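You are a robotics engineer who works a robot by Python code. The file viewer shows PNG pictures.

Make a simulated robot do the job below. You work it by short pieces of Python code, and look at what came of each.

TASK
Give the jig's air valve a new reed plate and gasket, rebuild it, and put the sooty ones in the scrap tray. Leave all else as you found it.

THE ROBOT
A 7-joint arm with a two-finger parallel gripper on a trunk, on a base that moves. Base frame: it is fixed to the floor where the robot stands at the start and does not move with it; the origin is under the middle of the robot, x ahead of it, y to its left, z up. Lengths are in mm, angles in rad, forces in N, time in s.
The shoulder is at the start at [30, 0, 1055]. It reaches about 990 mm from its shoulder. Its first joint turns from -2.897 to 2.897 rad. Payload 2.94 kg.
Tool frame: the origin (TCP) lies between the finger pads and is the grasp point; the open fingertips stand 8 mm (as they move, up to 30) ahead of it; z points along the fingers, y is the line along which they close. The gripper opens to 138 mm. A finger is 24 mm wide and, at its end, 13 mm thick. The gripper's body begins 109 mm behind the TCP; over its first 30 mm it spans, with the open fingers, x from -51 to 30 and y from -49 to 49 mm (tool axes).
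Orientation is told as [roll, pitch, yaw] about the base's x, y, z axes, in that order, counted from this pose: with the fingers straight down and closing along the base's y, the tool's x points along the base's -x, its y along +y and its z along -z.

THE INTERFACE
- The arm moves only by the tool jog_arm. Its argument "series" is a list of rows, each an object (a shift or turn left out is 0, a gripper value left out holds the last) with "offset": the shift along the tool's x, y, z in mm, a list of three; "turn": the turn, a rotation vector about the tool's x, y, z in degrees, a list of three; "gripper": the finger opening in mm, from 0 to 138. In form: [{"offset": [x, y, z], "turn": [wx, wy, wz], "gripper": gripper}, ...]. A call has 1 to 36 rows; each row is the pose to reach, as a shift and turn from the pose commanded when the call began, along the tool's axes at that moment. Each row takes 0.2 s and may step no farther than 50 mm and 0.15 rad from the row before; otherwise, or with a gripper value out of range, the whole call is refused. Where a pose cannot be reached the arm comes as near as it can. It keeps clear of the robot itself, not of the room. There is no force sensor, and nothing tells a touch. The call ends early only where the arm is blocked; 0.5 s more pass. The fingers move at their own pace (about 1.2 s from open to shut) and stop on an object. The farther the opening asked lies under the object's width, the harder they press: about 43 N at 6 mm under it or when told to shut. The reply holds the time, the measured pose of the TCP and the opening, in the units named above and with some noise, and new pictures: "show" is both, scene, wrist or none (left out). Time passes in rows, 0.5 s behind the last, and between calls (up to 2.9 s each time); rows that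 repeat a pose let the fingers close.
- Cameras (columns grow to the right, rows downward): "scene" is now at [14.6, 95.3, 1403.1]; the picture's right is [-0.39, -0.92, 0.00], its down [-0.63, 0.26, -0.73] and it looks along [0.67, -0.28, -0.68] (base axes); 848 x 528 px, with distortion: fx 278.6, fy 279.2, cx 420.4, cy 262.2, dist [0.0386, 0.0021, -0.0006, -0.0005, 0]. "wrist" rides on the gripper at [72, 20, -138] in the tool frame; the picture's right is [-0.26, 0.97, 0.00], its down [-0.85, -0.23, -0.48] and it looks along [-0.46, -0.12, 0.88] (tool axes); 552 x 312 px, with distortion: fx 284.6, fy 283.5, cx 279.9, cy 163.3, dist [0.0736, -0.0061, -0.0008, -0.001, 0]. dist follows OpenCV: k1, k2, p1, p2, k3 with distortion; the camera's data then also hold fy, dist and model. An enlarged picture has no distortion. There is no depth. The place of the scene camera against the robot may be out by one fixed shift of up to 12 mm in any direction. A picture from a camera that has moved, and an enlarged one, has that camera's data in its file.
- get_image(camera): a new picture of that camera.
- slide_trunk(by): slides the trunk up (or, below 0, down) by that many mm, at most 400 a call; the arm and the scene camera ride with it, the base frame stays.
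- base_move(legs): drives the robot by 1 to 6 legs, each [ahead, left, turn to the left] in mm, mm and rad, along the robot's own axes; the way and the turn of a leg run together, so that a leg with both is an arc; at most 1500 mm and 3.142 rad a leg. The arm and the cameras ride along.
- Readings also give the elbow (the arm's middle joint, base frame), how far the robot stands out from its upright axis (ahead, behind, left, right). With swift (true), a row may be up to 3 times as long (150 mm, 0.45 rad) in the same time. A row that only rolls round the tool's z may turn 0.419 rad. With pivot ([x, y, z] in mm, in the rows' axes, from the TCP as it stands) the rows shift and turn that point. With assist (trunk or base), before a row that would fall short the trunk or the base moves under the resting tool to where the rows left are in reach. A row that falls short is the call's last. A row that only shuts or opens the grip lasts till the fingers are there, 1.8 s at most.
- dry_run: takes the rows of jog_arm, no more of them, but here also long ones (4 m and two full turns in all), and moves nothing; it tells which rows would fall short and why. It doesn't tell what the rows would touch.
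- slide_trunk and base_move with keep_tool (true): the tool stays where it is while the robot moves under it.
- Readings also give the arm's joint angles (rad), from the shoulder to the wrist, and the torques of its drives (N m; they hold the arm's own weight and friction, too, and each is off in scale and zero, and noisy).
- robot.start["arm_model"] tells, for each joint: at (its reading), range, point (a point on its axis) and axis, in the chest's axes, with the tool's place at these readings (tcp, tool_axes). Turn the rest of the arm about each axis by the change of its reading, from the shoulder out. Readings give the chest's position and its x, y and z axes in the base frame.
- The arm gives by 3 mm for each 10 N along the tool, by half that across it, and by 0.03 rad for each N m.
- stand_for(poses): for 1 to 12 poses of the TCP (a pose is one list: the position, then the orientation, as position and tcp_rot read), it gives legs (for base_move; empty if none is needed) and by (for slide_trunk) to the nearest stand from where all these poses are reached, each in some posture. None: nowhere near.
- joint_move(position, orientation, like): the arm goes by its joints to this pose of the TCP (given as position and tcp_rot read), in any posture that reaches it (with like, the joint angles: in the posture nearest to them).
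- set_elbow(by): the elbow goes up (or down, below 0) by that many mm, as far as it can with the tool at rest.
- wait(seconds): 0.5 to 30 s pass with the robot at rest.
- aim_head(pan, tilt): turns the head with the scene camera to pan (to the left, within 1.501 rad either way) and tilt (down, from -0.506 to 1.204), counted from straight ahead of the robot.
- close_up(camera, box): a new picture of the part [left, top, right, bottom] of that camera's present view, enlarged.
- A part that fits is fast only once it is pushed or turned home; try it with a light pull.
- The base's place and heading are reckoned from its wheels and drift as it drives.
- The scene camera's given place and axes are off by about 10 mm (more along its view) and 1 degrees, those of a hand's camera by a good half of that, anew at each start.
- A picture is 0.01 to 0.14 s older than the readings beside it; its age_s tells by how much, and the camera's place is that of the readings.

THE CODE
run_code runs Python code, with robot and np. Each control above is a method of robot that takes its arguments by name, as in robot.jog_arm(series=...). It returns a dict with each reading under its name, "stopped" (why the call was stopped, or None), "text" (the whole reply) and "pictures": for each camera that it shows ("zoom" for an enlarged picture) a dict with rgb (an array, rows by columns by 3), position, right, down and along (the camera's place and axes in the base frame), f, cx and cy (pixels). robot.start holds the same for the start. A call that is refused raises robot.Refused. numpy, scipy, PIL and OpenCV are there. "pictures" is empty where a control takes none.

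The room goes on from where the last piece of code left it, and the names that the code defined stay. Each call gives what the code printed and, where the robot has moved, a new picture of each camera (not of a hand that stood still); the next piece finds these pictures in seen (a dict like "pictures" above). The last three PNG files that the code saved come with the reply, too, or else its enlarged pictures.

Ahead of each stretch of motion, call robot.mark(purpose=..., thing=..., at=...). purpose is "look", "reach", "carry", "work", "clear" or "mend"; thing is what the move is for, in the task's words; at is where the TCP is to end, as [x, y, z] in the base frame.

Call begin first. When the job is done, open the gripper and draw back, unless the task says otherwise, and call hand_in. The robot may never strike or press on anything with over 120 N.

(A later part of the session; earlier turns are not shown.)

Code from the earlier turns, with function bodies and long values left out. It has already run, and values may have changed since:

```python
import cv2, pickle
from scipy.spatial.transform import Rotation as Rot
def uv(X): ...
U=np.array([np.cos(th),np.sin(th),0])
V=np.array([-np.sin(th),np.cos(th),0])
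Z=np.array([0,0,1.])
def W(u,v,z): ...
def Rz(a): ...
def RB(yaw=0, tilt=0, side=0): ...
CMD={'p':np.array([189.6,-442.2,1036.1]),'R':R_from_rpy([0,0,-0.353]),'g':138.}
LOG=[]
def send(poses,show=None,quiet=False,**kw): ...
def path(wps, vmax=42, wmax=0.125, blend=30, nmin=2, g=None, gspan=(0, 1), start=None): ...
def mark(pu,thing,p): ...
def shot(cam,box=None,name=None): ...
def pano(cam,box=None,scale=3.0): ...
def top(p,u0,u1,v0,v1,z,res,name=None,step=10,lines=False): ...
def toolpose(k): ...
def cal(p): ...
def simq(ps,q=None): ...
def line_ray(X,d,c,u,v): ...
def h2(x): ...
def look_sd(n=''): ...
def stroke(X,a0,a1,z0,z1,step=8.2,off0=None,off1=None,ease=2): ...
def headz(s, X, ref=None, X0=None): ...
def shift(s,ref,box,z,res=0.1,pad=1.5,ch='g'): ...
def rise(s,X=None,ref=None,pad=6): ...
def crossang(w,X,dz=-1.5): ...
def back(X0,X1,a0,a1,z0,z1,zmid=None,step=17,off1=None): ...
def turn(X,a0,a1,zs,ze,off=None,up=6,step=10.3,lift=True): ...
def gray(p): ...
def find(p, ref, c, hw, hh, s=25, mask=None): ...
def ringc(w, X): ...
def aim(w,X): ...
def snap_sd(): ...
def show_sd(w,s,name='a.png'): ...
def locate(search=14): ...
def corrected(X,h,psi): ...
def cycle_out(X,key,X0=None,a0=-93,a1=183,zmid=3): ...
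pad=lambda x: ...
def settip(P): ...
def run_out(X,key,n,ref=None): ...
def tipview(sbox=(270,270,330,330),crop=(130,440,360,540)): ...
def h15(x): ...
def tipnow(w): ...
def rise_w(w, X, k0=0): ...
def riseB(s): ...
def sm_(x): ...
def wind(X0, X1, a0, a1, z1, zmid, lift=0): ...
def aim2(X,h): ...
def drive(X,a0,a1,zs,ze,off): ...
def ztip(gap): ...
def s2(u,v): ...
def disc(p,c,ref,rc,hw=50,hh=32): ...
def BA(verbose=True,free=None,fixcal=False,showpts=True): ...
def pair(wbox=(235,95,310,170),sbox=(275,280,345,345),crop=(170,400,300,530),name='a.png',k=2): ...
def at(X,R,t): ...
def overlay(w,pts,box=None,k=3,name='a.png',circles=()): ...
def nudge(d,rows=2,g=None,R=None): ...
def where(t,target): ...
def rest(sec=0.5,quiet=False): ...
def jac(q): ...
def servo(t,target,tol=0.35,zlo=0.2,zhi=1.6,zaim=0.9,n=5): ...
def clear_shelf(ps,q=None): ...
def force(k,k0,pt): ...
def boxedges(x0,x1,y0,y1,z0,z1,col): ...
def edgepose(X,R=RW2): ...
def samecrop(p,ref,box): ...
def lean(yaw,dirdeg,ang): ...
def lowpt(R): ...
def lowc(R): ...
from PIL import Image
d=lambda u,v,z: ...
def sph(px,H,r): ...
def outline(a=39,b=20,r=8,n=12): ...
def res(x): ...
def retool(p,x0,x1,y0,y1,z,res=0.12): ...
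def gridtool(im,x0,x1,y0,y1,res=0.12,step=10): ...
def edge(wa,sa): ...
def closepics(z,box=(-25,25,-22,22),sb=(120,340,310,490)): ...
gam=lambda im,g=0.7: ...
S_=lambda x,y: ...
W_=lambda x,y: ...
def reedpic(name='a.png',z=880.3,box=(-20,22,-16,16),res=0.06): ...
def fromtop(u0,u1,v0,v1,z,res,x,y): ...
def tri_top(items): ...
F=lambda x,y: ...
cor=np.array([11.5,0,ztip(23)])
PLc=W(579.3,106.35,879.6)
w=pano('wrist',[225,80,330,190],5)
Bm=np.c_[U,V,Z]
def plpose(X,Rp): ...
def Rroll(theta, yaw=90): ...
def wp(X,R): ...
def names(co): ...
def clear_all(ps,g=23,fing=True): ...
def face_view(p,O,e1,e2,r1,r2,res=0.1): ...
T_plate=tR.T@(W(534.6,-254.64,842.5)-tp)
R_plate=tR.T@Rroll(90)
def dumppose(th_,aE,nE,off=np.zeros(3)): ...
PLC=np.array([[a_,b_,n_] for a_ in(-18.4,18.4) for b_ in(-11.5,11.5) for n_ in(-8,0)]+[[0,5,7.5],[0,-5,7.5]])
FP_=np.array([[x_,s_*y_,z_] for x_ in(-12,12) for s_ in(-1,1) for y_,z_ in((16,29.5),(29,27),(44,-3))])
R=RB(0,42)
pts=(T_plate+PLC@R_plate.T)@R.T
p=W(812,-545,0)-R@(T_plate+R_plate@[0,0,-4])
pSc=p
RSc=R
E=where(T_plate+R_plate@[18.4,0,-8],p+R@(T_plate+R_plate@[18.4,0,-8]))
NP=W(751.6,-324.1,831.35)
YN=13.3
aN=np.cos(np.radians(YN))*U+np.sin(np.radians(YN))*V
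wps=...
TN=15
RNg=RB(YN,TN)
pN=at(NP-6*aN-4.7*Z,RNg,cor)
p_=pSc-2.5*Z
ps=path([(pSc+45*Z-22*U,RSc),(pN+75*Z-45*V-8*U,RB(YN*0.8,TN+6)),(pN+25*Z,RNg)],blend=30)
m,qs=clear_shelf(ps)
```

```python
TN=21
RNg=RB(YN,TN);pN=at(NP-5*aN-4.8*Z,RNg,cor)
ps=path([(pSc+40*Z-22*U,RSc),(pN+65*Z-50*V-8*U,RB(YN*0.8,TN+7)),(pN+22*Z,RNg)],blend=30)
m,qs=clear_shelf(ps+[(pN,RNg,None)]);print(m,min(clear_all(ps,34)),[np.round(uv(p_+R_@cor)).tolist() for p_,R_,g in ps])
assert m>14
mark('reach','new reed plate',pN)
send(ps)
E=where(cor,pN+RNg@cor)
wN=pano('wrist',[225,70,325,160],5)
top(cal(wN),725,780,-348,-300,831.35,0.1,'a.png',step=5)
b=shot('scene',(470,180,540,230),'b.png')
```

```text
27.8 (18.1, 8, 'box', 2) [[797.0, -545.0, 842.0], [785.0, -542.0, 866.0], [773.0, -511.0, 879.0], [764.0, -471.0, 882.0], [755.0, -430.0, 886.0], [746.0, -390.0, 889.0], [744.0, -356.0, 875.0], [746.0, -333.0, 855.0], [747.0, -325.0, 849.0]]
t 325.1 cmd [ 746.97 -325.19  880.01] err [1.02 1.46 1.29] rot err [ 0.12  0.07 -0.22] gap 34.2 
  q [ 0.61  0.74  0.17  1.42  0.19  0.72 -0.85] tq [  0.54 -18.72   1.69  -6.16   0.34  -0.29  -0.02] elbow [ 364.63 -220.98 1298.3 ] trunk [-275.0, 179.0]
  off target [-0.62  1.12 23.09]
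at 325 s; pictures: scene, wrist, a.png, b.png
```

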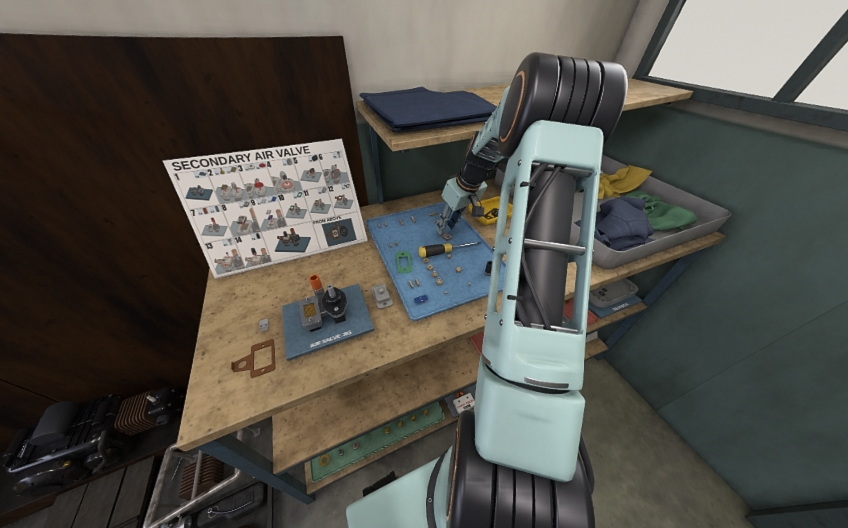

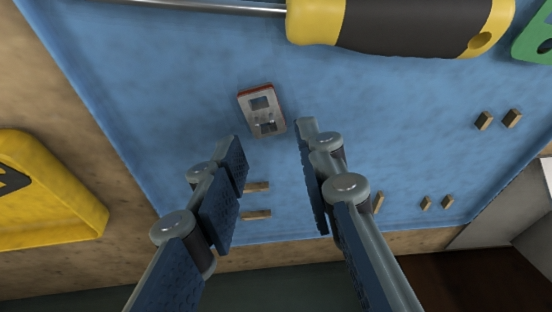

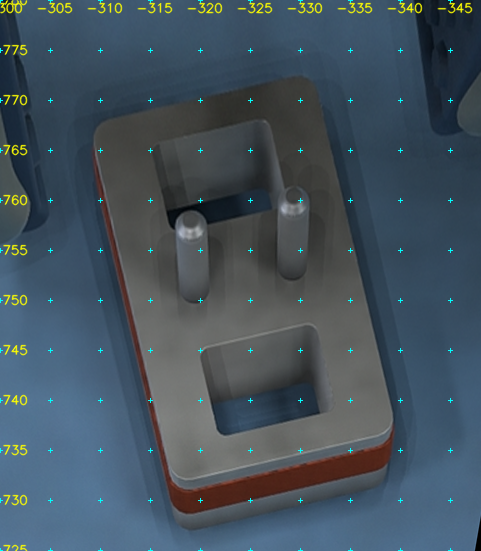

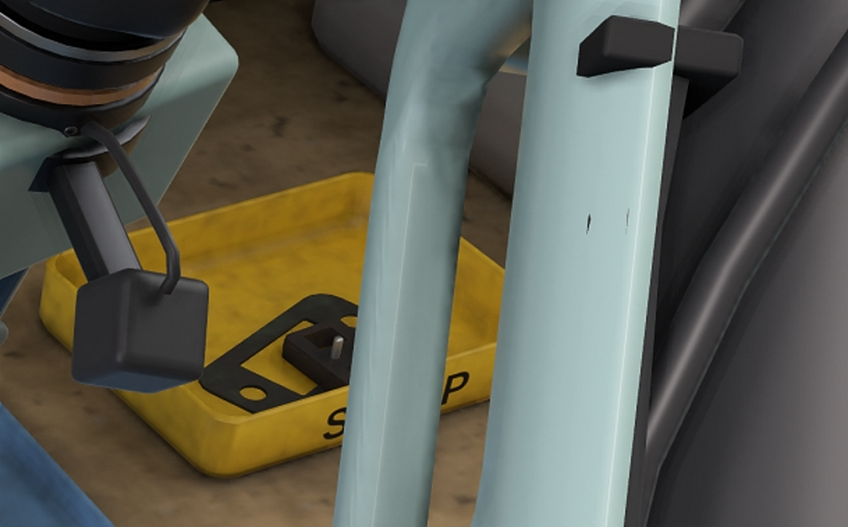

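```python
k0=len(LOG)-1
pN2=CMD['p']+1.0*U-1.0*V-22.9*Z
ps=path([(pN2,RNg)],vmax=8)+[(pN2,RNg,14)]
send(ps)
print(force(len(LOG)-1,k0,cor))
E=where(cor,pN+RNg@cor);print(uv(E));tpN,tRN=toolpose(len(LOG)-1)
wN1=pano('wrist',[230,85,320,185],6)
Image.fromarray(gam(wN1['rgb'])).save('c.png')
top(cal(wN1),725,780,-348,-300,831.35,0.1,'a.png',step=5)
```

```text
t 327.0 cmd [ 747.97 -326.19  857.11] err [-1.88 -0.47  1.09] rot err [ 0.15 -0.1  -0.31] gap 23.3 
  q [ 0.62  0.78  0.18  1.42  0.19  0.68 -0.87] tq [ -0.16 -19.     1.67  -6.02   0.23  -0.3    0.04] elbow [ 371.55 -225.58 1285.8 ] trunk [-275.0, 179.0]
(array([-0.14, -0.2 ,  0.02]), array([ 0.1 , -0.21, -0.06]))
  off target [-0.74 -0.91  0.63]
[ 746.   -326.16  827.18]
at 327 s; pictures: scene, wrist, c.png, a.png
```

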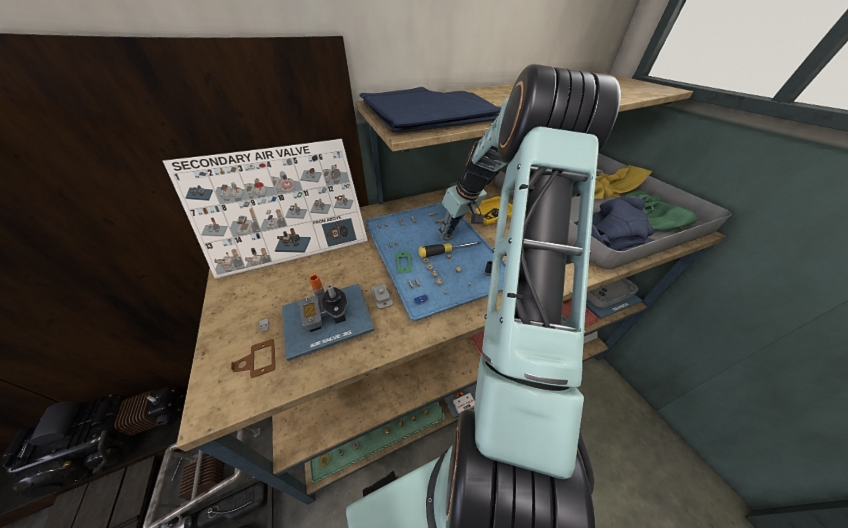

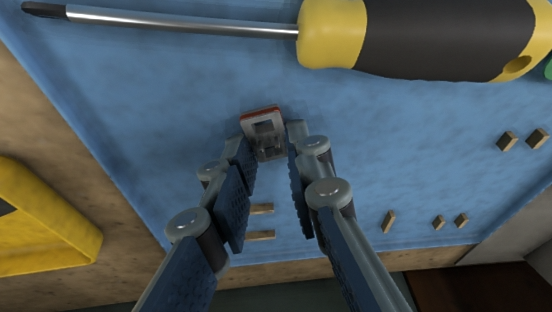

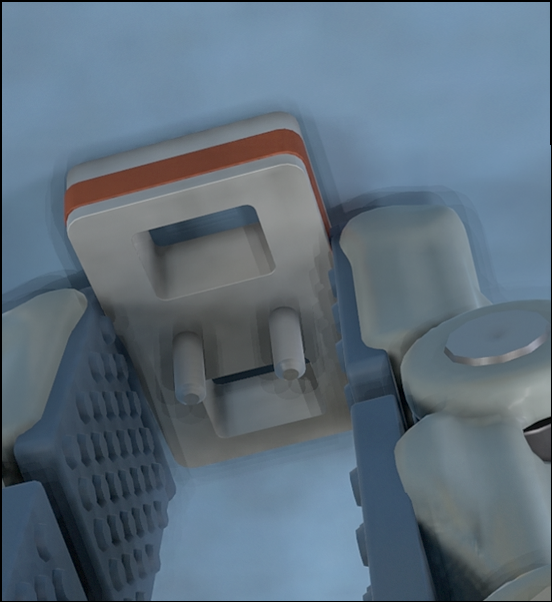

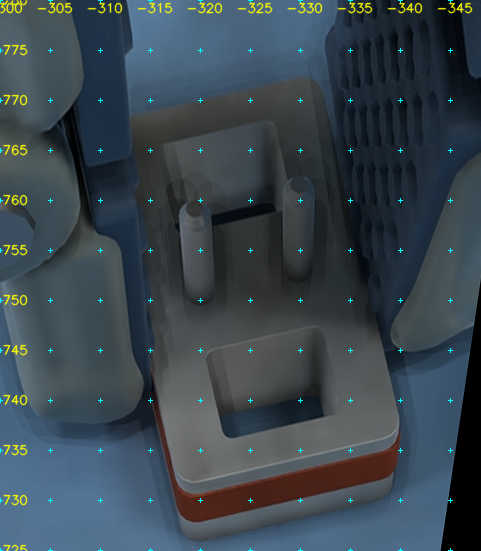

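```python
RyN=Rz(np.radians(YN))@Bm
T_plate=tRN.T@(W(751.8,-324.85,831.9)-tpN);print(T_plate);T_plate[1]=-0.1
R_plate=tRN.T@RyN
# the pads square the plate in yaw and roll
ay=np.array([0,1.,0]);n_=R_plate[:,2]-ay*(R_plate[:,2]@ay);n_/=np.linalg.norm(n_);R_plate=np.c_[np.cross(ay,n_),ay,n_]
pP,RP=plpose(PLc,Bm);print(np.degrees(Rot.from_matrix(RP@RB(0,TN).T).as_rotvec()))
wps=[wp(W(745,-322,880),RNg),wp(W(600,-70,968),RB(4,TN)),wp(W(576,104,962),RP),(pP+7*Z,RP)]
ps=path(wps,blend=30)
m,qs=clear_shelf(ps);print(len(ps),m,min(clear_all(ps)),np.round(qs[-1],2),[np.round(uv(p_+R_@T_plate)).tolist() for p_,R_,g in ps])
assert m>14
mark('carry','new reed plate',pP)
send(ps)
E=where(T_plate,PLc);tp,tR=toolpose(len(LOG)-1);print(np.degrees(Rot.from_matrix(tR@RP.T).as_rotvec()))
wN2=pano('wrist',[230,75,320,185],6)
s=pano('scene',[296,298,330,330],6)
Image.fromarray(gam(wN2['rgb'])).save('c.png')
Image.fromarray(cv2.resize(gam(s['rgb'][150:350,320:500]),None,fx=4,fy=4,interpolation=cv2.INTER_CUBIC)).save('b.png')
```

```text
[ 4.25 -0.02 27.02]
[-0.03 -0.09 -0.  ]
17 25.6 (8.9, 5, 'cap', 2) [-0.15  0.23  0.38  2.17 -0.56  0.5   0.97  0.    0.  ] [[752.0, -324.0, 840.0], [746.0, -321.0, 868.0], [731.0, -297.0, 889.0], [711.0, -263.0, 900.0], [692.0, -230.0, 912.0], [673.0, -196.0, 924.0], [654.0, -163.0, 936.0], [634.0, -129.0, 947.0], [615.0, -96.0, 959.0], [600.0, -61.0, 967.0], [593.0, -21.0, 966.0], [588.0, 19.0, 965.0], [582.0, 59.0, 964.0], [578.0, 94.0, 957.0], [578.0, 105.0, 927.0], [579.0, 106.0, 897.0], [579.0, 106.0, 887.0]]
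t 330.8 cmd [573.54 106.45 913.34] err [-2.36  0.56  2.56] rot err [ 0.25 -0.08  0.25] gap 23.3 
  q [-0.15  0.22  0.37  2.17 -0.56  0.49  0.96] tq [  0.39 -11.22   1.15  -5.29  -0.28  -0.3   -0.03] elbow [ 252.8   -39.54 1401.9 ] trunk [-275.0, 179.0]
  off target [-2.13  0.79  8.66]
[ 0.17 -0.11  0.17]
at 331 s; pictures: scene, wrist, c.png, b.png
```

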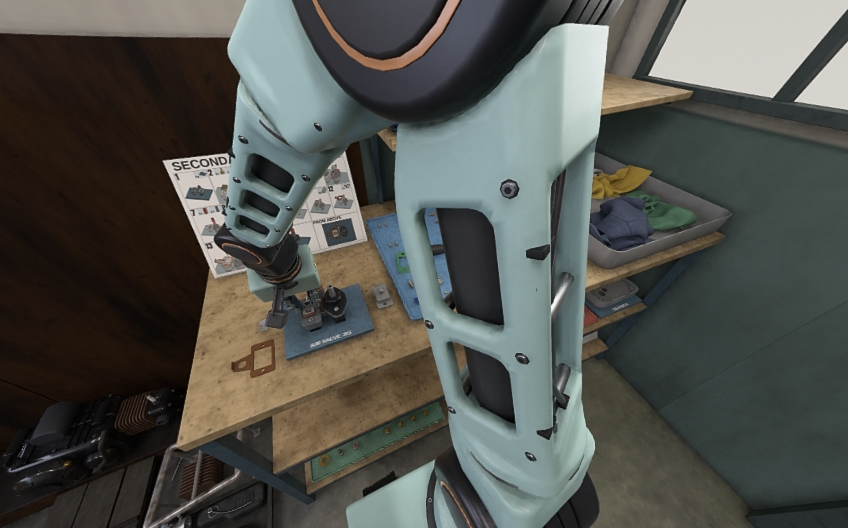

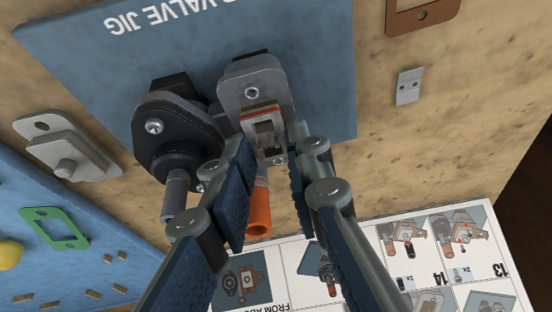

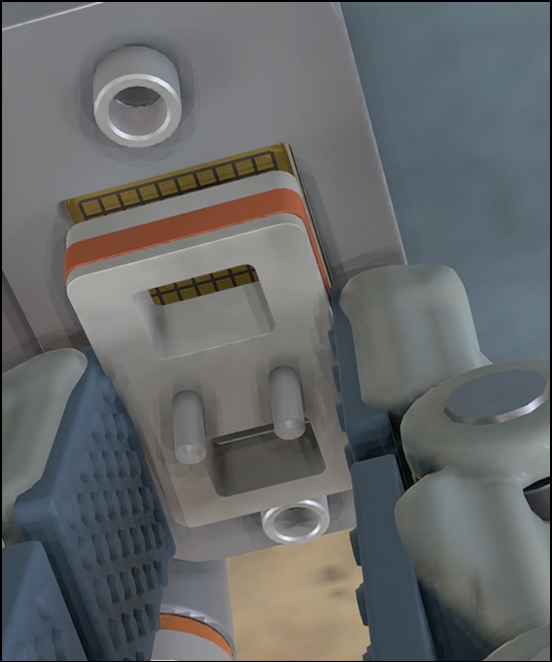

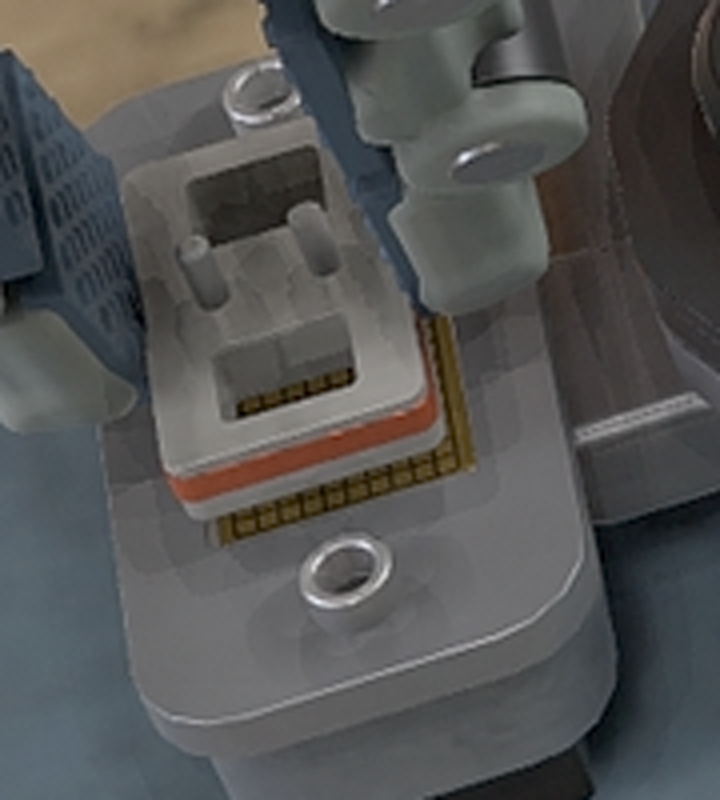

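```python
zt=uv(E)[2];print(uv(E))
im=np.vstack([np.hstack([top(cal(p),548,602,90,123,z,0.11,step=5) for z in (873.7,zt-8,zt)]) for p in (wN2,s)])
Image.fromarray(gam(im,0.85)).save('a.png')
```

```text
[577.17 107.14 888.26]
at 331 s; pictures: a.png
```

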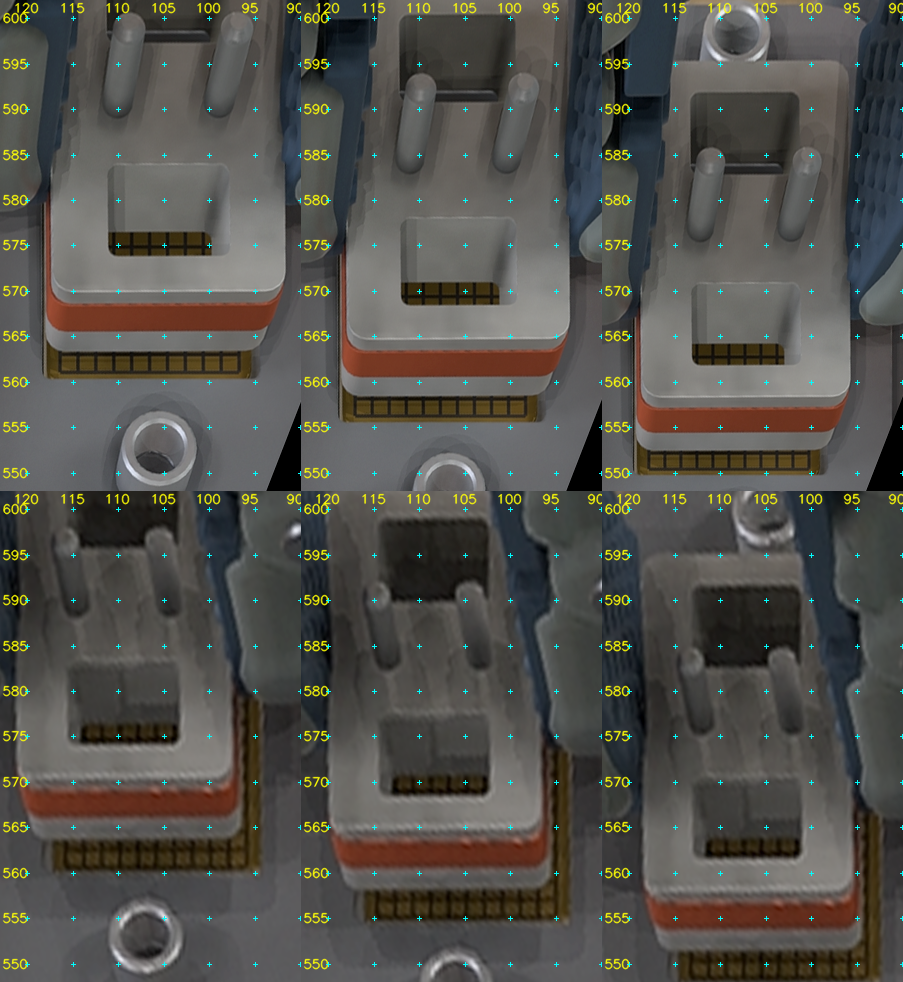

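```python
T_plate=T_plate+R_plate@np.array([0.05,0.05,-0.4])
PK=W(579.4,106.45,879.6)
p_=CMD['p']+1.6*U-0.6*V-3.8*Z
send(path([(p_,RP)],vmax=2.5))
kf=len(LOG)-1
E=where(T_plate,PK)
def platepic():
    w=pano('wrist',[230,75,320,185],6);s=pano('scene',[296,298,330,330],6);zt=uv(E)[2]
    im=np.vstack([np.hstack([top(cal(p),552,602,90,123,z,0.11,step=5) for z in (873.7,zt)]) for p in (w,s)])
    Image.fromarray(gam(im,0.85)).save('a.png');return w,s
w,s=platepic()
```

```text
t 331.9 cmd [575.14 105.85 909.54] err [-1.74 -1.11  0.66] rot err [ 0.25 -0.08  0.25] gap 23.3 
  q [-0.16  0.23  0.36  2.17 -0.57  0.48  0.96] tq [ -0.38 -10.88   0.79  -5.29  -0.39  -0.35   0.04] elbow [ 256.09  -42.7  1397.4 ] trunk [-275.0, 179.0]
  off target [ 0.04 -0.78  4.35]
at 332 s; pictures: scene, wrist, a.png
```

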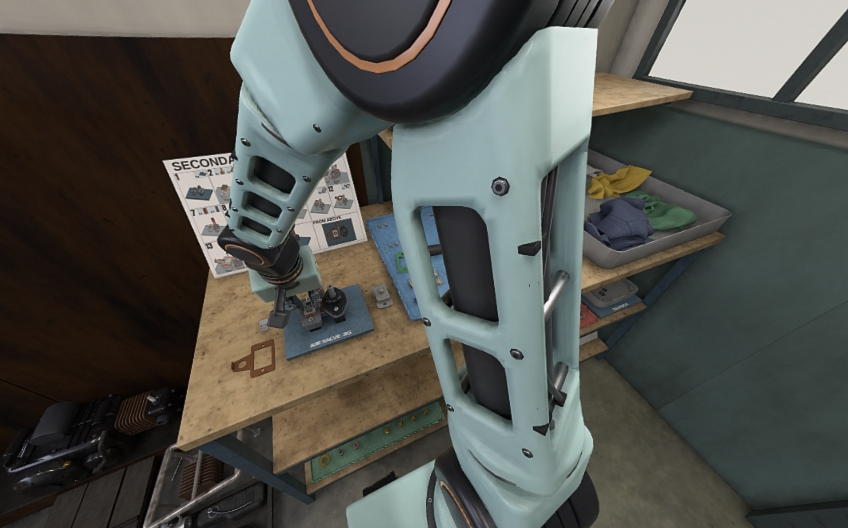

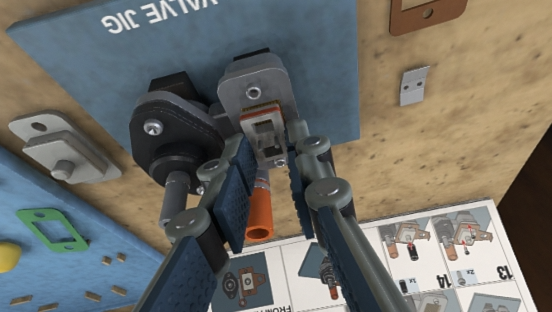

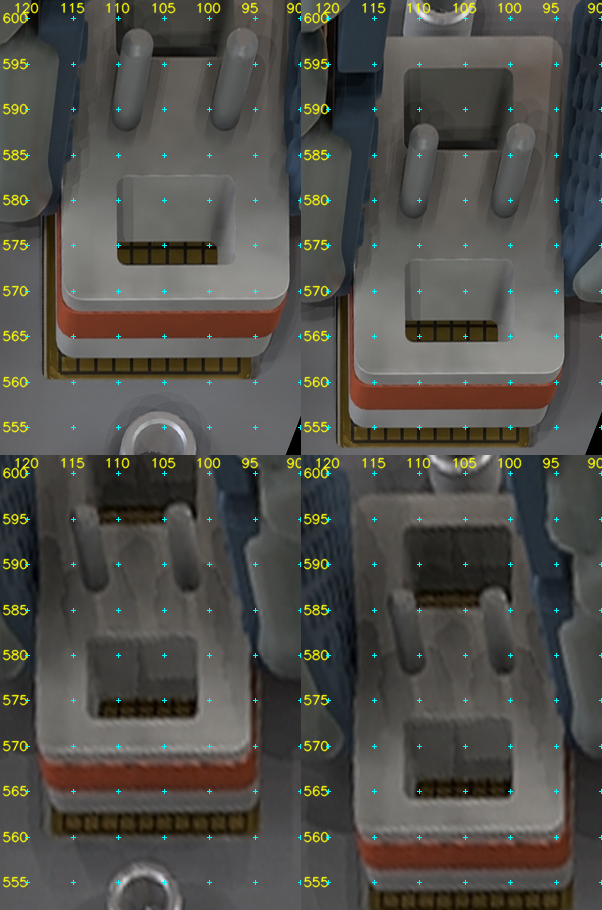

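```python
p_a=CMD['p']+0.55*V-1.0*Z;p_b=p_a-5.3*Z
mark('work','seat the new reed plate in the pocket',p_b)
send([(p_a,RP,None)]+path([(p_b,RP)],vmax=2,start=(p_a,RP)))
print(force(len(LOG)-1,kf,T_plate))
E=where(T_plate,PK)
w,s=platepic()
```

```text
t 333.5 cmd [575.14 106.4  903.24] err [-0.59  0.14  2.66] rot err [ 0.22 -0.19  0.25] gap 23.3 
  q [-0.17  0.25  0.35  2.17 -0.59  0.47  0.99] tq [-0.52 -9.37  0.72 -3.74 -0.15 -0.26  0.02] elbow [ 259.13  -38.49 1396.7 ] trunk [-275.0, 179.0]
(array([ 0.01, -0.43,  3.93]), array([-1.56, -0.38, -3.61]))
  off target [ 0.65 -0.33 -0.39]
at 334 s; pictures: scene, wrist, a.png
```

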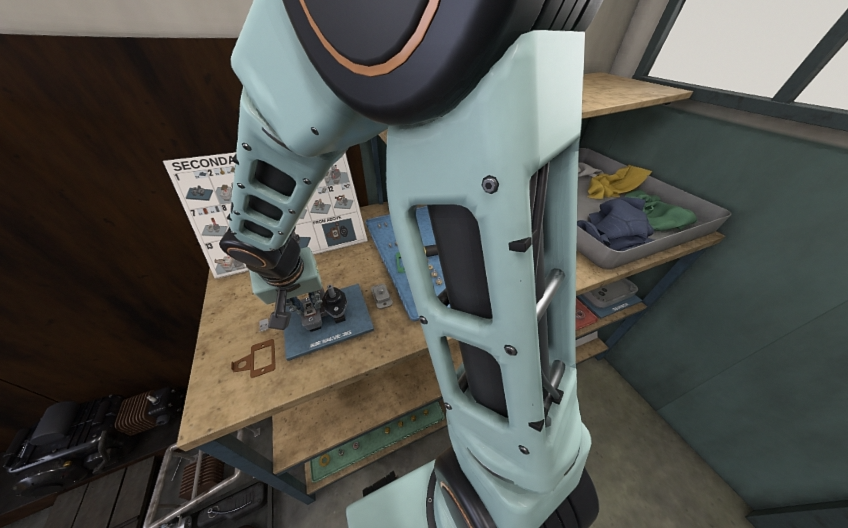

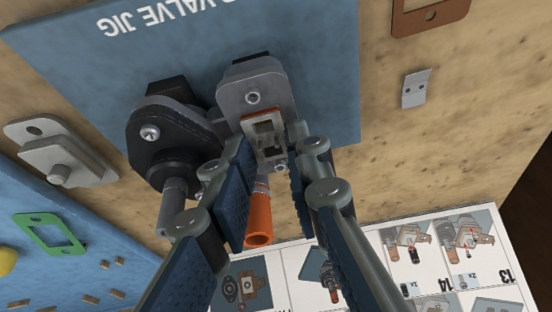

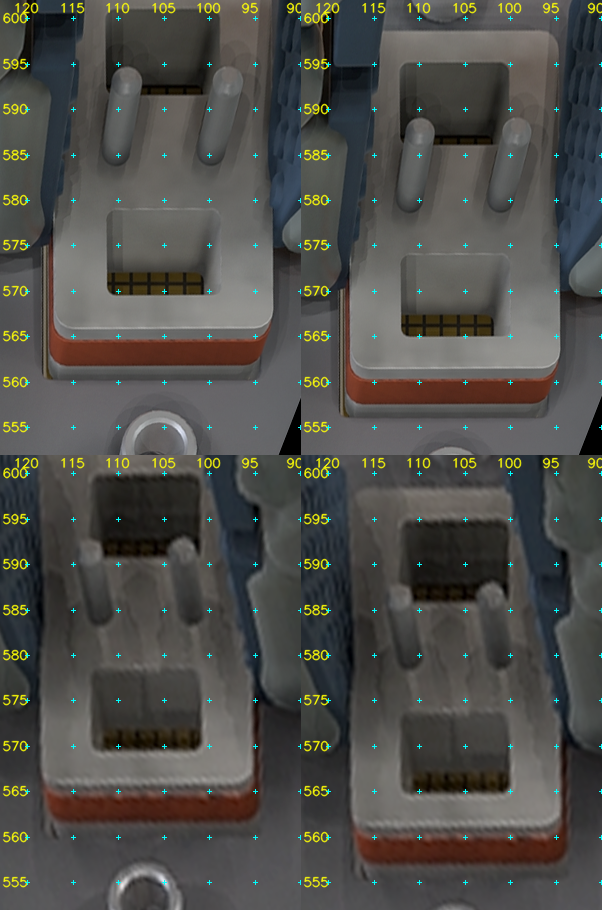

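```python
RDc=W(541.3,-149.7,832.7)     # centre of the reed's upper face on the rest
for ta,tb in((55,-50),(52,-52)):
    RA=RB(90,ta);cA=np.array([11.5,0,28.9]);pA=at(W(541.3,-155.5,827.3),RA,cA)
    wps=[(CMD['p']+62*Z-6*U,RB(4,TN-3)),(W(550,-60,985),RB(45,18)),(pA+55*Z-8*V,RB(86,ta-8)),(pA+11*Z,RA)]
    ps=path(wps,blend=35,wmax=0.13);qs=simq(ps)
    print(ta,len(ps),np.round(qs[-1],2),qs[:,7].max().round(2),min(clear_all(ps,28)),clear_all([(pA,RA,0)],26),np.abs(np.diff(qs[:,:7],axis=0)).max().round(2),'cam',uv(pA+RA@np.array([72,24,-135.])))
    T_r=RA.T@(RDc-pA);R_r=RA.T@Rroll(0)
    Rp=Rroll(ta-tb);Rf=Rp@R_r.T;pf=W(540.8,-181,824.3)-Rf@(T_r+R_r@np.array([17,0,0]))
    print('  end',uv(pf),clear_all([(pf,Rf,0)],26),np.round(simq(path([(pf,Rf)],start=(pA,RA)),qs[-1,:7])[-1],2))
Image.fromarray(w['rgb'][::4,::4]).save('a.png')
```

```text
55 17 [ 0.85  0.8   0.22  1.72  0.58  1.34 -2.56  0.    0.  ] 0.0 (7.1, 5, 'cap', 0) [(5.7, 0, 'box', 4)] 0.36 cam [ 517.3  -324.46  871.75]
  end [ 540.8  -150.78  857.49] [(5.8, 2, 'box', 0)] [-0.63  0.64 -0.38  2.08 -0.79  0.93 -0.64  0.    0.  ]
52 17 [ 0.84  0.76  0.22  1.75  0.56  1.3  -2.55  0.    0.  ] 0.0 (7.1, 5, 'cap', 0) [(12.9, 0, 'cap', 3)] 0.36 cam [ 517.3  -321.9   880.53]
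  end [ 540.8  -150.87  856.46] [(0.0, 2, 'box', 0)] [-0.64  0.66 -0.38  2.08 -0.8   0.95 -0.61  0.    0.  ]
at 334 s; pictures: a.png
```

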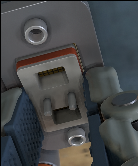

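```python
p_b=CMD['p'].copy()
send([(p_b-2.2*Z,RP,None),(p_b-2.2*Z,RP,None),(p_b+1*Z,RP,None)],quiet=True)
mark('clear','new reed plate',p_b+60*Z)
send([(p_b+1.5*Z,RP,30)],quiet=True)
ta,tb=54,-49
RA=RB(90,ta);pA=at(W(541.3,-155.5,827.3),RA,cA)
wps=[(CMD['p']+62*Z-6*U,RB(4,TN-3)),(W(550,-60,985),RB(45,18)),(pA+55*Z-8*V,RB(86,ta-8)),(pA+11*Z,RA)]
ps=path(wps,blend=35,wmax=0.13,g=26,gspan=(0.5,1));print(min(clear_all(ps,30)))
mark('reach','reed',pA)
send(ps)
E=where(cA,pA+RA@cA)
wr=pano('wrist',[230,85,320,170],6)
s=pano('scene',[405,280,445,312],6)
im=np.hstack([top(cal(p),522,560,-175,-125,832.7,0.09,step=5) for p in (wr,s)])
Image.fromarray(gam(im)).save('a.png')
sP=pano('scene',[296,298,330,330],6)
Image.fromarray(cv2.resize(gam(sP['rgb'][150:350,320:500]),None,fx=4,fy=4,interpolation=cv2.INTER_CUBIC)).save('b.png')
```

```text
(6.1, 5, 'cap', 0)
t 338.8 cmd [ 541.3  -172.12  864.59] err [-2.33 -1.13  0.11] rot err [ 0.06 -0.09  0.24] gap 26.2 
  q [ 0.85  0.79  0.22  1.74  0.57  1.32 -2.56] tq [ -0.49 -16.72   2.51  -3.28   0.81   1.13   0.06] elbow [ 333.66 -276.39 1283.9 ] trunk [-275.0, 179.0]
  off target [-2.53 -0.76 11.36]
at 339 s; pictures: scene, wrist, a.png, b.png
```

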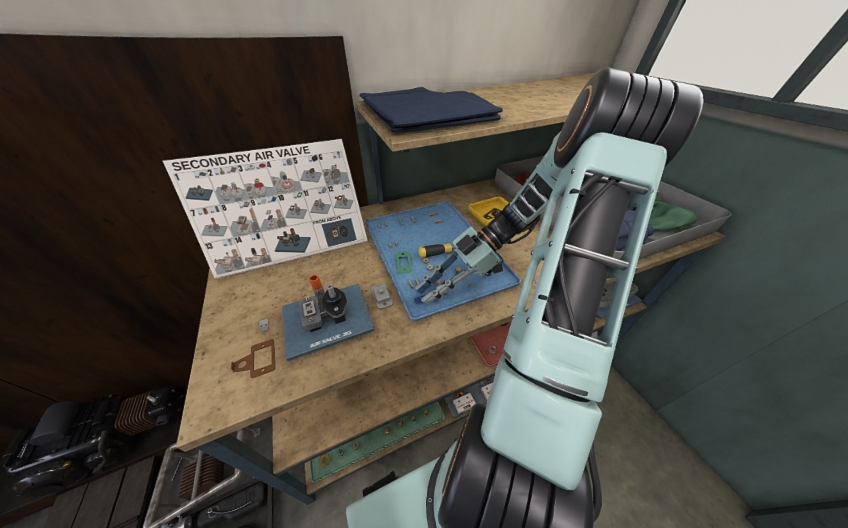

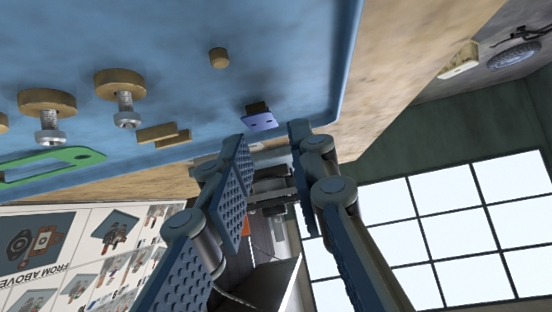

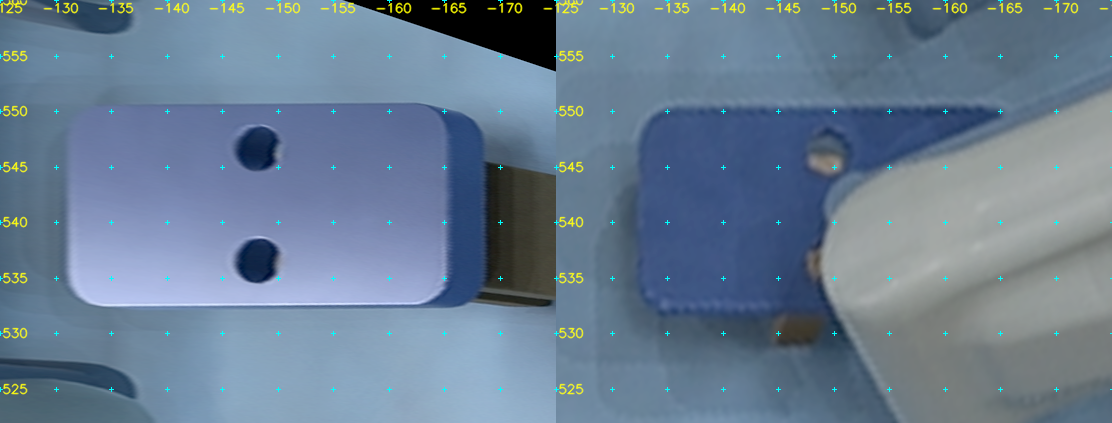

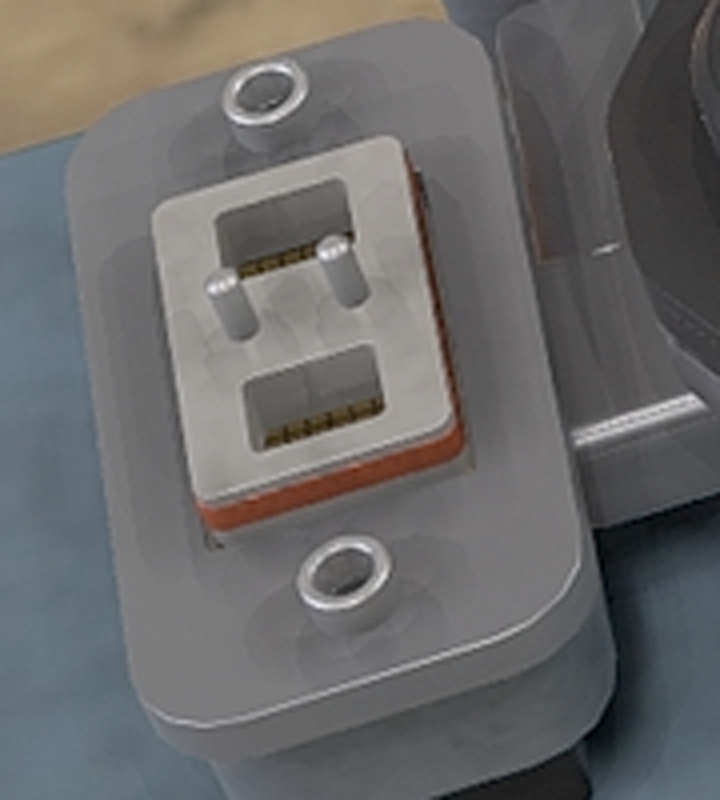

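```python
k0=len(LOG)-1
pa1=CMD['p']+2.0*U+0.5*V-3*Z;pa2=pa1-8.1*Z
ps=[(pa1,RA,None)]+path([(pa2,RA)],vmax=4,start=(pa1,RA))
send(ps)
print(force(len(LOG)-1,k0,cA))
E=where(cA,pA+RA@cA)
wr=pano('wrist',[230,95,320,170],6)
im=top(cal(wr),522,560,-175,-125,833.1,0.09,step=5)
Image.fromarray(gam(im)).save('a.png')
```

```text
t 340.2 cmd [ 543.3  -171.62  853.49] err [-0.29 -0.14  0.81] rot err [ 0.04 -0.16  0.03] gap 26.2 
  q [ 0.84  0.81  0.22  1.73  0.57  1.31 -2.57] tq [  0.01 -16.14   2.39  -3.2    0.73   1.12  -0.01] elbow [ 336.2  -275.77 1275.3 ] trunk [-275.0, 179.0]
(array([0.33, 0.12, 0.23]), array([-0.32, -0.27,  0.05]))
  off target [0.87 0.99 0.8 ]
at 340 s; pictures: scene, wrist, a.png
```

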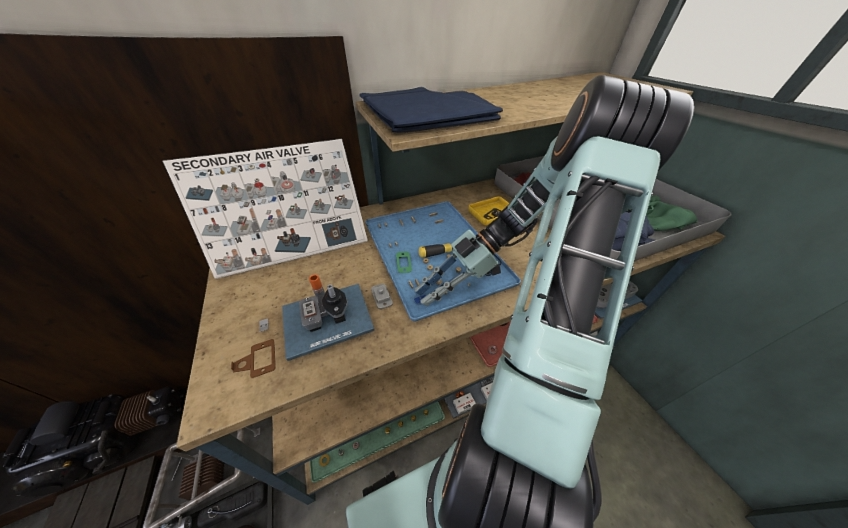

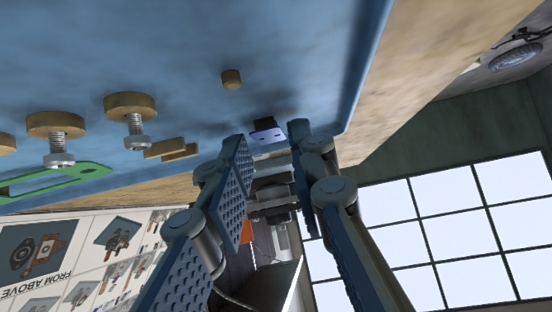

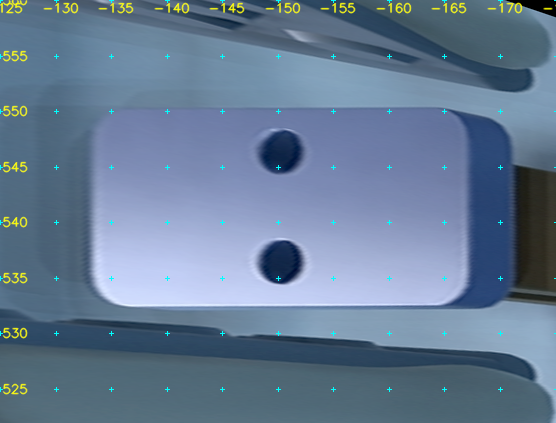

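```python
pa3=CMD['p']-0.6*Z-0.5*U
send([(pa3,RA,None),(pa3,RA,15)])
locate(8);tp,tR=toolpose(len(LOG)-1)
T_r=tR.T@(W(541.4,-149.9,833.0)-tp);T_r[1]=0;R_r=tR.T@Rroll(0)
Rp=Rroll(ta-tb);Rf=Rp@R_r.T;XL=W(540.8,-181,824.4);endr=T_r+R_r@np.array([17,0,0]);pf=XL-Rf@endr
mark('carry','reed, turned back to its own side up',pf)
send(path([(pa3+9*Z,RA)],vmax=6))
wr=pano('wrist',[230,95,320,170],6)
s=pano('scene',[405,280,445,312],6)
Image.fromarray(gam(wr['rgb'])).save('a.png')
Image.fromarray(cv2.resize(gam(s['rgb'][150:380,300:560]),None,fx=3,fy=3,interpolation=cv2.INTER_CUBIC)).save('b.png')
```

```text
t 341.1 cmd [ 542.8  -171.62  852.89] err [-0.51 -1.37  1.01] rot err [ 0.04 -0.16  0.14] gap 18.0 
  q [ 0.85  0.81  0.22  1.73  0.57  1.31 -2.57] tq [ -0.03 -16.21   2.27  -3.38   0.72   1.17   0.03] elbow [ 336.2  -275.77 1275.3 ] trunk [-275.0, 179.0]
t 342.0 cmd [ 542.8  -171.62  861.89] err [-1.27 -0.47  1.91] rot err [ 0.04 -0.16  0.14] gap 18.0 
  q [ 0.85  0.8   0.23  1.73  0.57  1.32 -2.56] tq [  0.15 -16.06   2.55  -3.68   0.72   1.26   0.03] elbow [ 335.29 -277.07 1281.8 ] trunk [-275.0, 179.0]
at 342 s; pictures: scene, wrist, a.png, b.png
```

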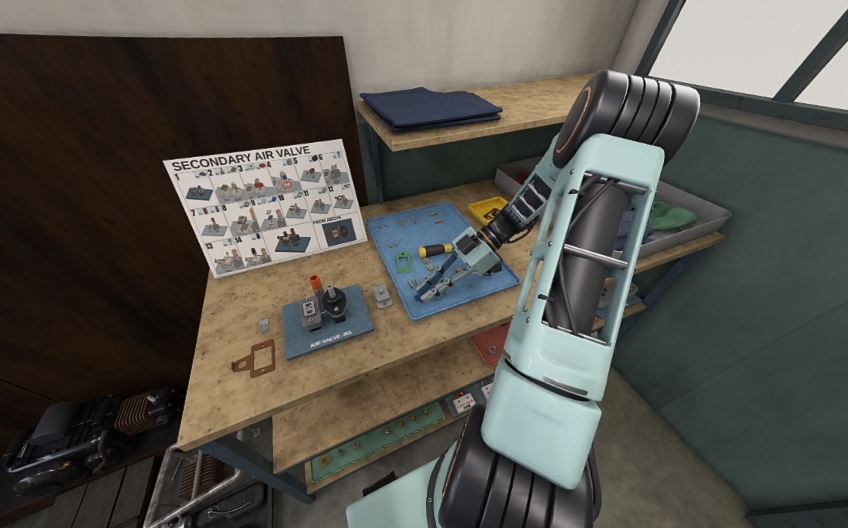

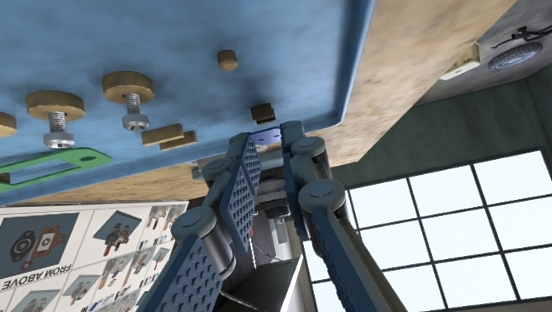

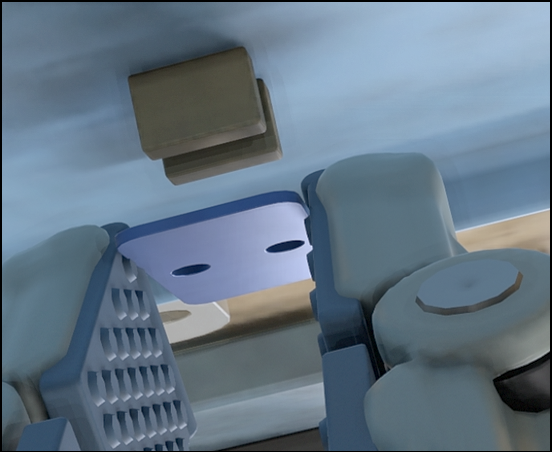

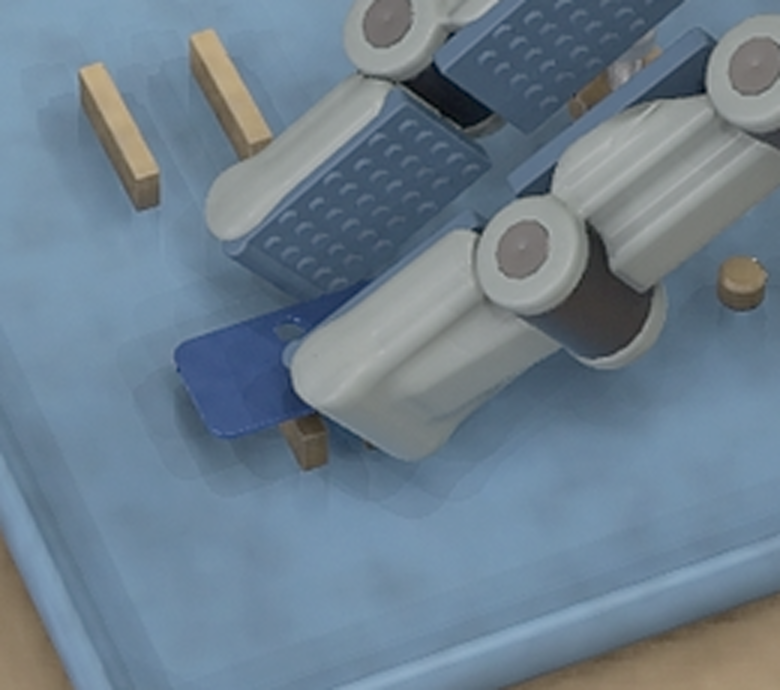

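```python
def rpose(th_,X):
    R=Rroll(th_)@R_r.T;return (X-R@endr,R)
wps=[rpose(25,W(541,-141,843)),rpose(70,W(541,-170,840)),rpose(ta-tb,XL+3.5*Z+1.2*U)]
ps=path(wps,blend=10,wmax=0.125);qs=simq(ps)
print(len(ps),min(clear_all(ps,18)),np.abs(np.diff(qs[:,:7],axis=0)).max().round(2),[np.round(uv(p_+R_@endr)).tolist() for p_,R_,g in ps])
send(ps)
E=where(endr,XL)
wr=pano('wrist',[230,95,320,190],6)
s=pano('scene',[405,280,445,312],6)
Image.fromarray(gam(wr['rgb'])).save('a.png')
Image.fromarray(cv2.resize(gam(s['rgb'][150:380,300:560]),None,fx=3,fy=3,interpolation=cv2.INTER_CUBIC)).save('b.png')
```

```text
17 (12.9, 2, 'box', 0) 0.2 [[543.0, -132.0, 841.0], [542.0, -134.0, 841.0], [542.0, -136.0, 841.0], [542.0, -139.0, 840.0], [541.0, -143.0, 840.0], [541.0, -147.0, 839.0], [541.0, -151.0, 838.0], [541.0, -155.0, 838.0], [541.0, -159.0, 838.0], [541.0, -164.0, 837.0], [541.0, -168.0, 836.0], [541.0, -171.0, 835.0], [541.0, -175.0, 834.0], [542.0, -177.0, 831.0], [542.0, -179.0, 829.0], [542.0, -181.0, 828.0], [542.0, -181.0, 828.0]]
t 345.7 cmd [ 542.01 -151.79  862.12] err [0.25 1.17 1.68] rot err [-0.15  0.12  0.03] gap 18.0 
  q [-0.46  0.59 -0.18  2.08 -0.88  1.   -0.59] tq [ -0.06 -13.57  -1.51  -3.2   -0.83   1.14   0.03] elbow [ 351.02   25.69 1334.1 ] trunk [-275.0, 179.0]
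  off target [1.15 1.43 5.29]
at 346 s; pictures: scene, wrist, a.png, b.png
```

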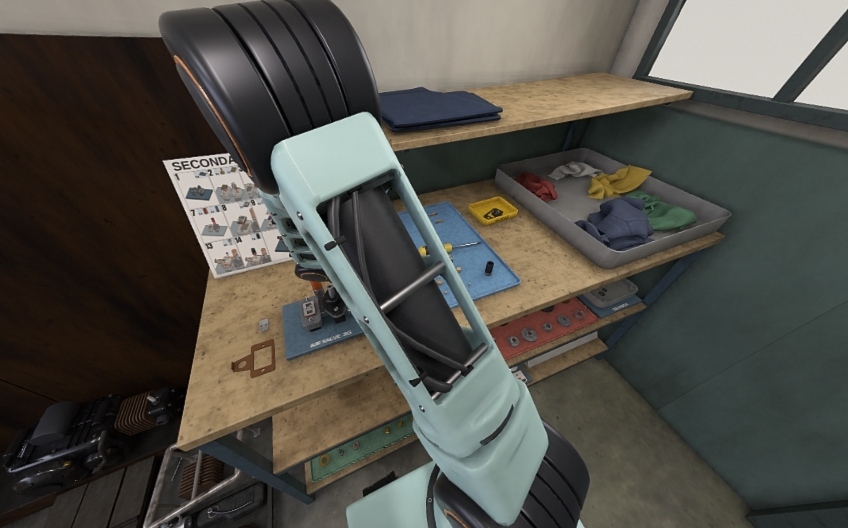

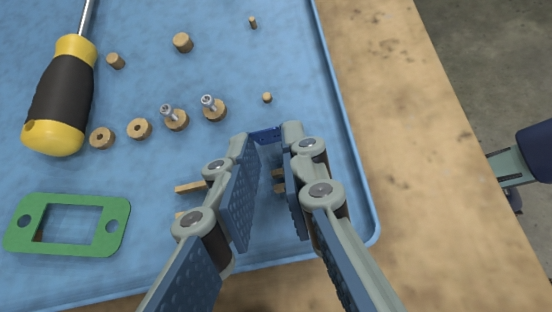

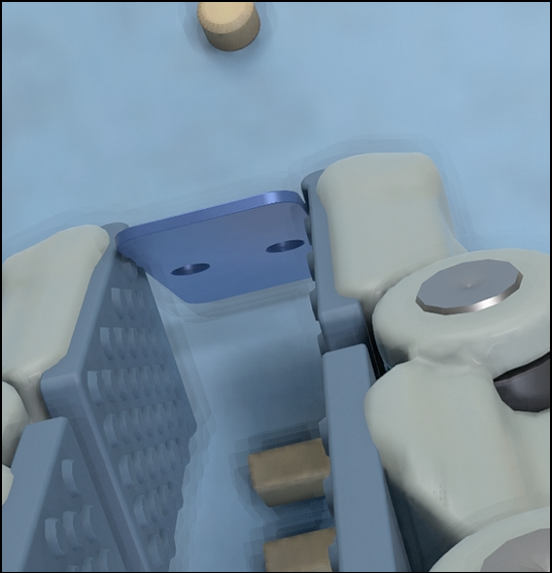

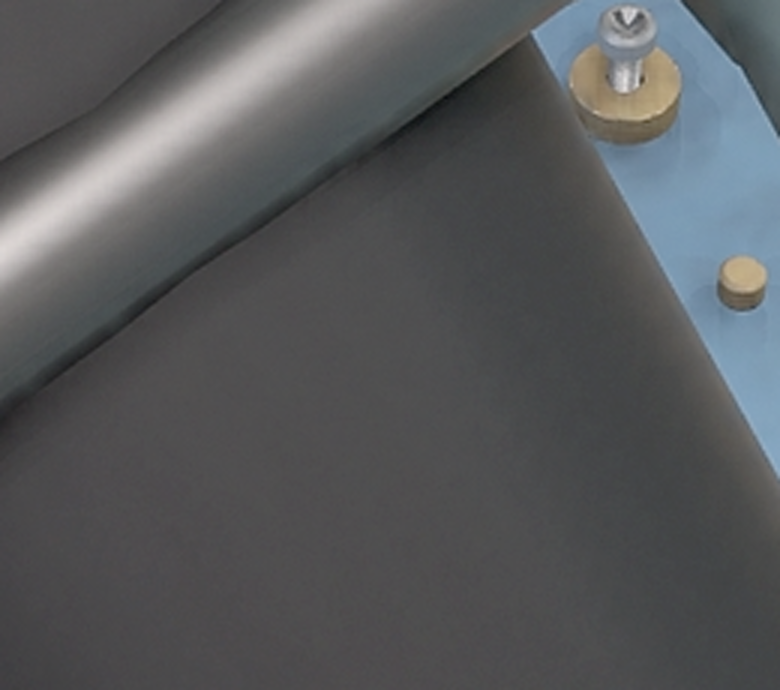

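```python
Rc=CMD['R'];p_=CMD['p']-5.2*Z-0.6*V-0.6*U
send(path([(p_,Rc)],vmax=3)+[(p_,Rc,None),(p_,Rc,26),(p_,Rc,26)])
E=where(endr,XL)
wr=pano('wrist',[230,95,320,200],6)
Image.fromarray(gam(wr['rgb'])).save('a.png')
```

```text
t 347.4 cmd [ 541.41 -152.39  856.92] err [-0.87  0.07  1.28] rot err [0.05 0.01 0.19] gap 26.5 
  q [-0.48  0.6  -0.21  2.09 -0.87  0.98 -0.59] tq [ -0.03 -13.57  -1.43  -2.84  -0.73   1.14   0.02] elbow [ 352.53   31.14 1332.2 ] trunk [-275.0, 179.0]
  off target [-0.7  -0.14 -1.16]
at 347 s; pictures: scene, wrist, a.png
```

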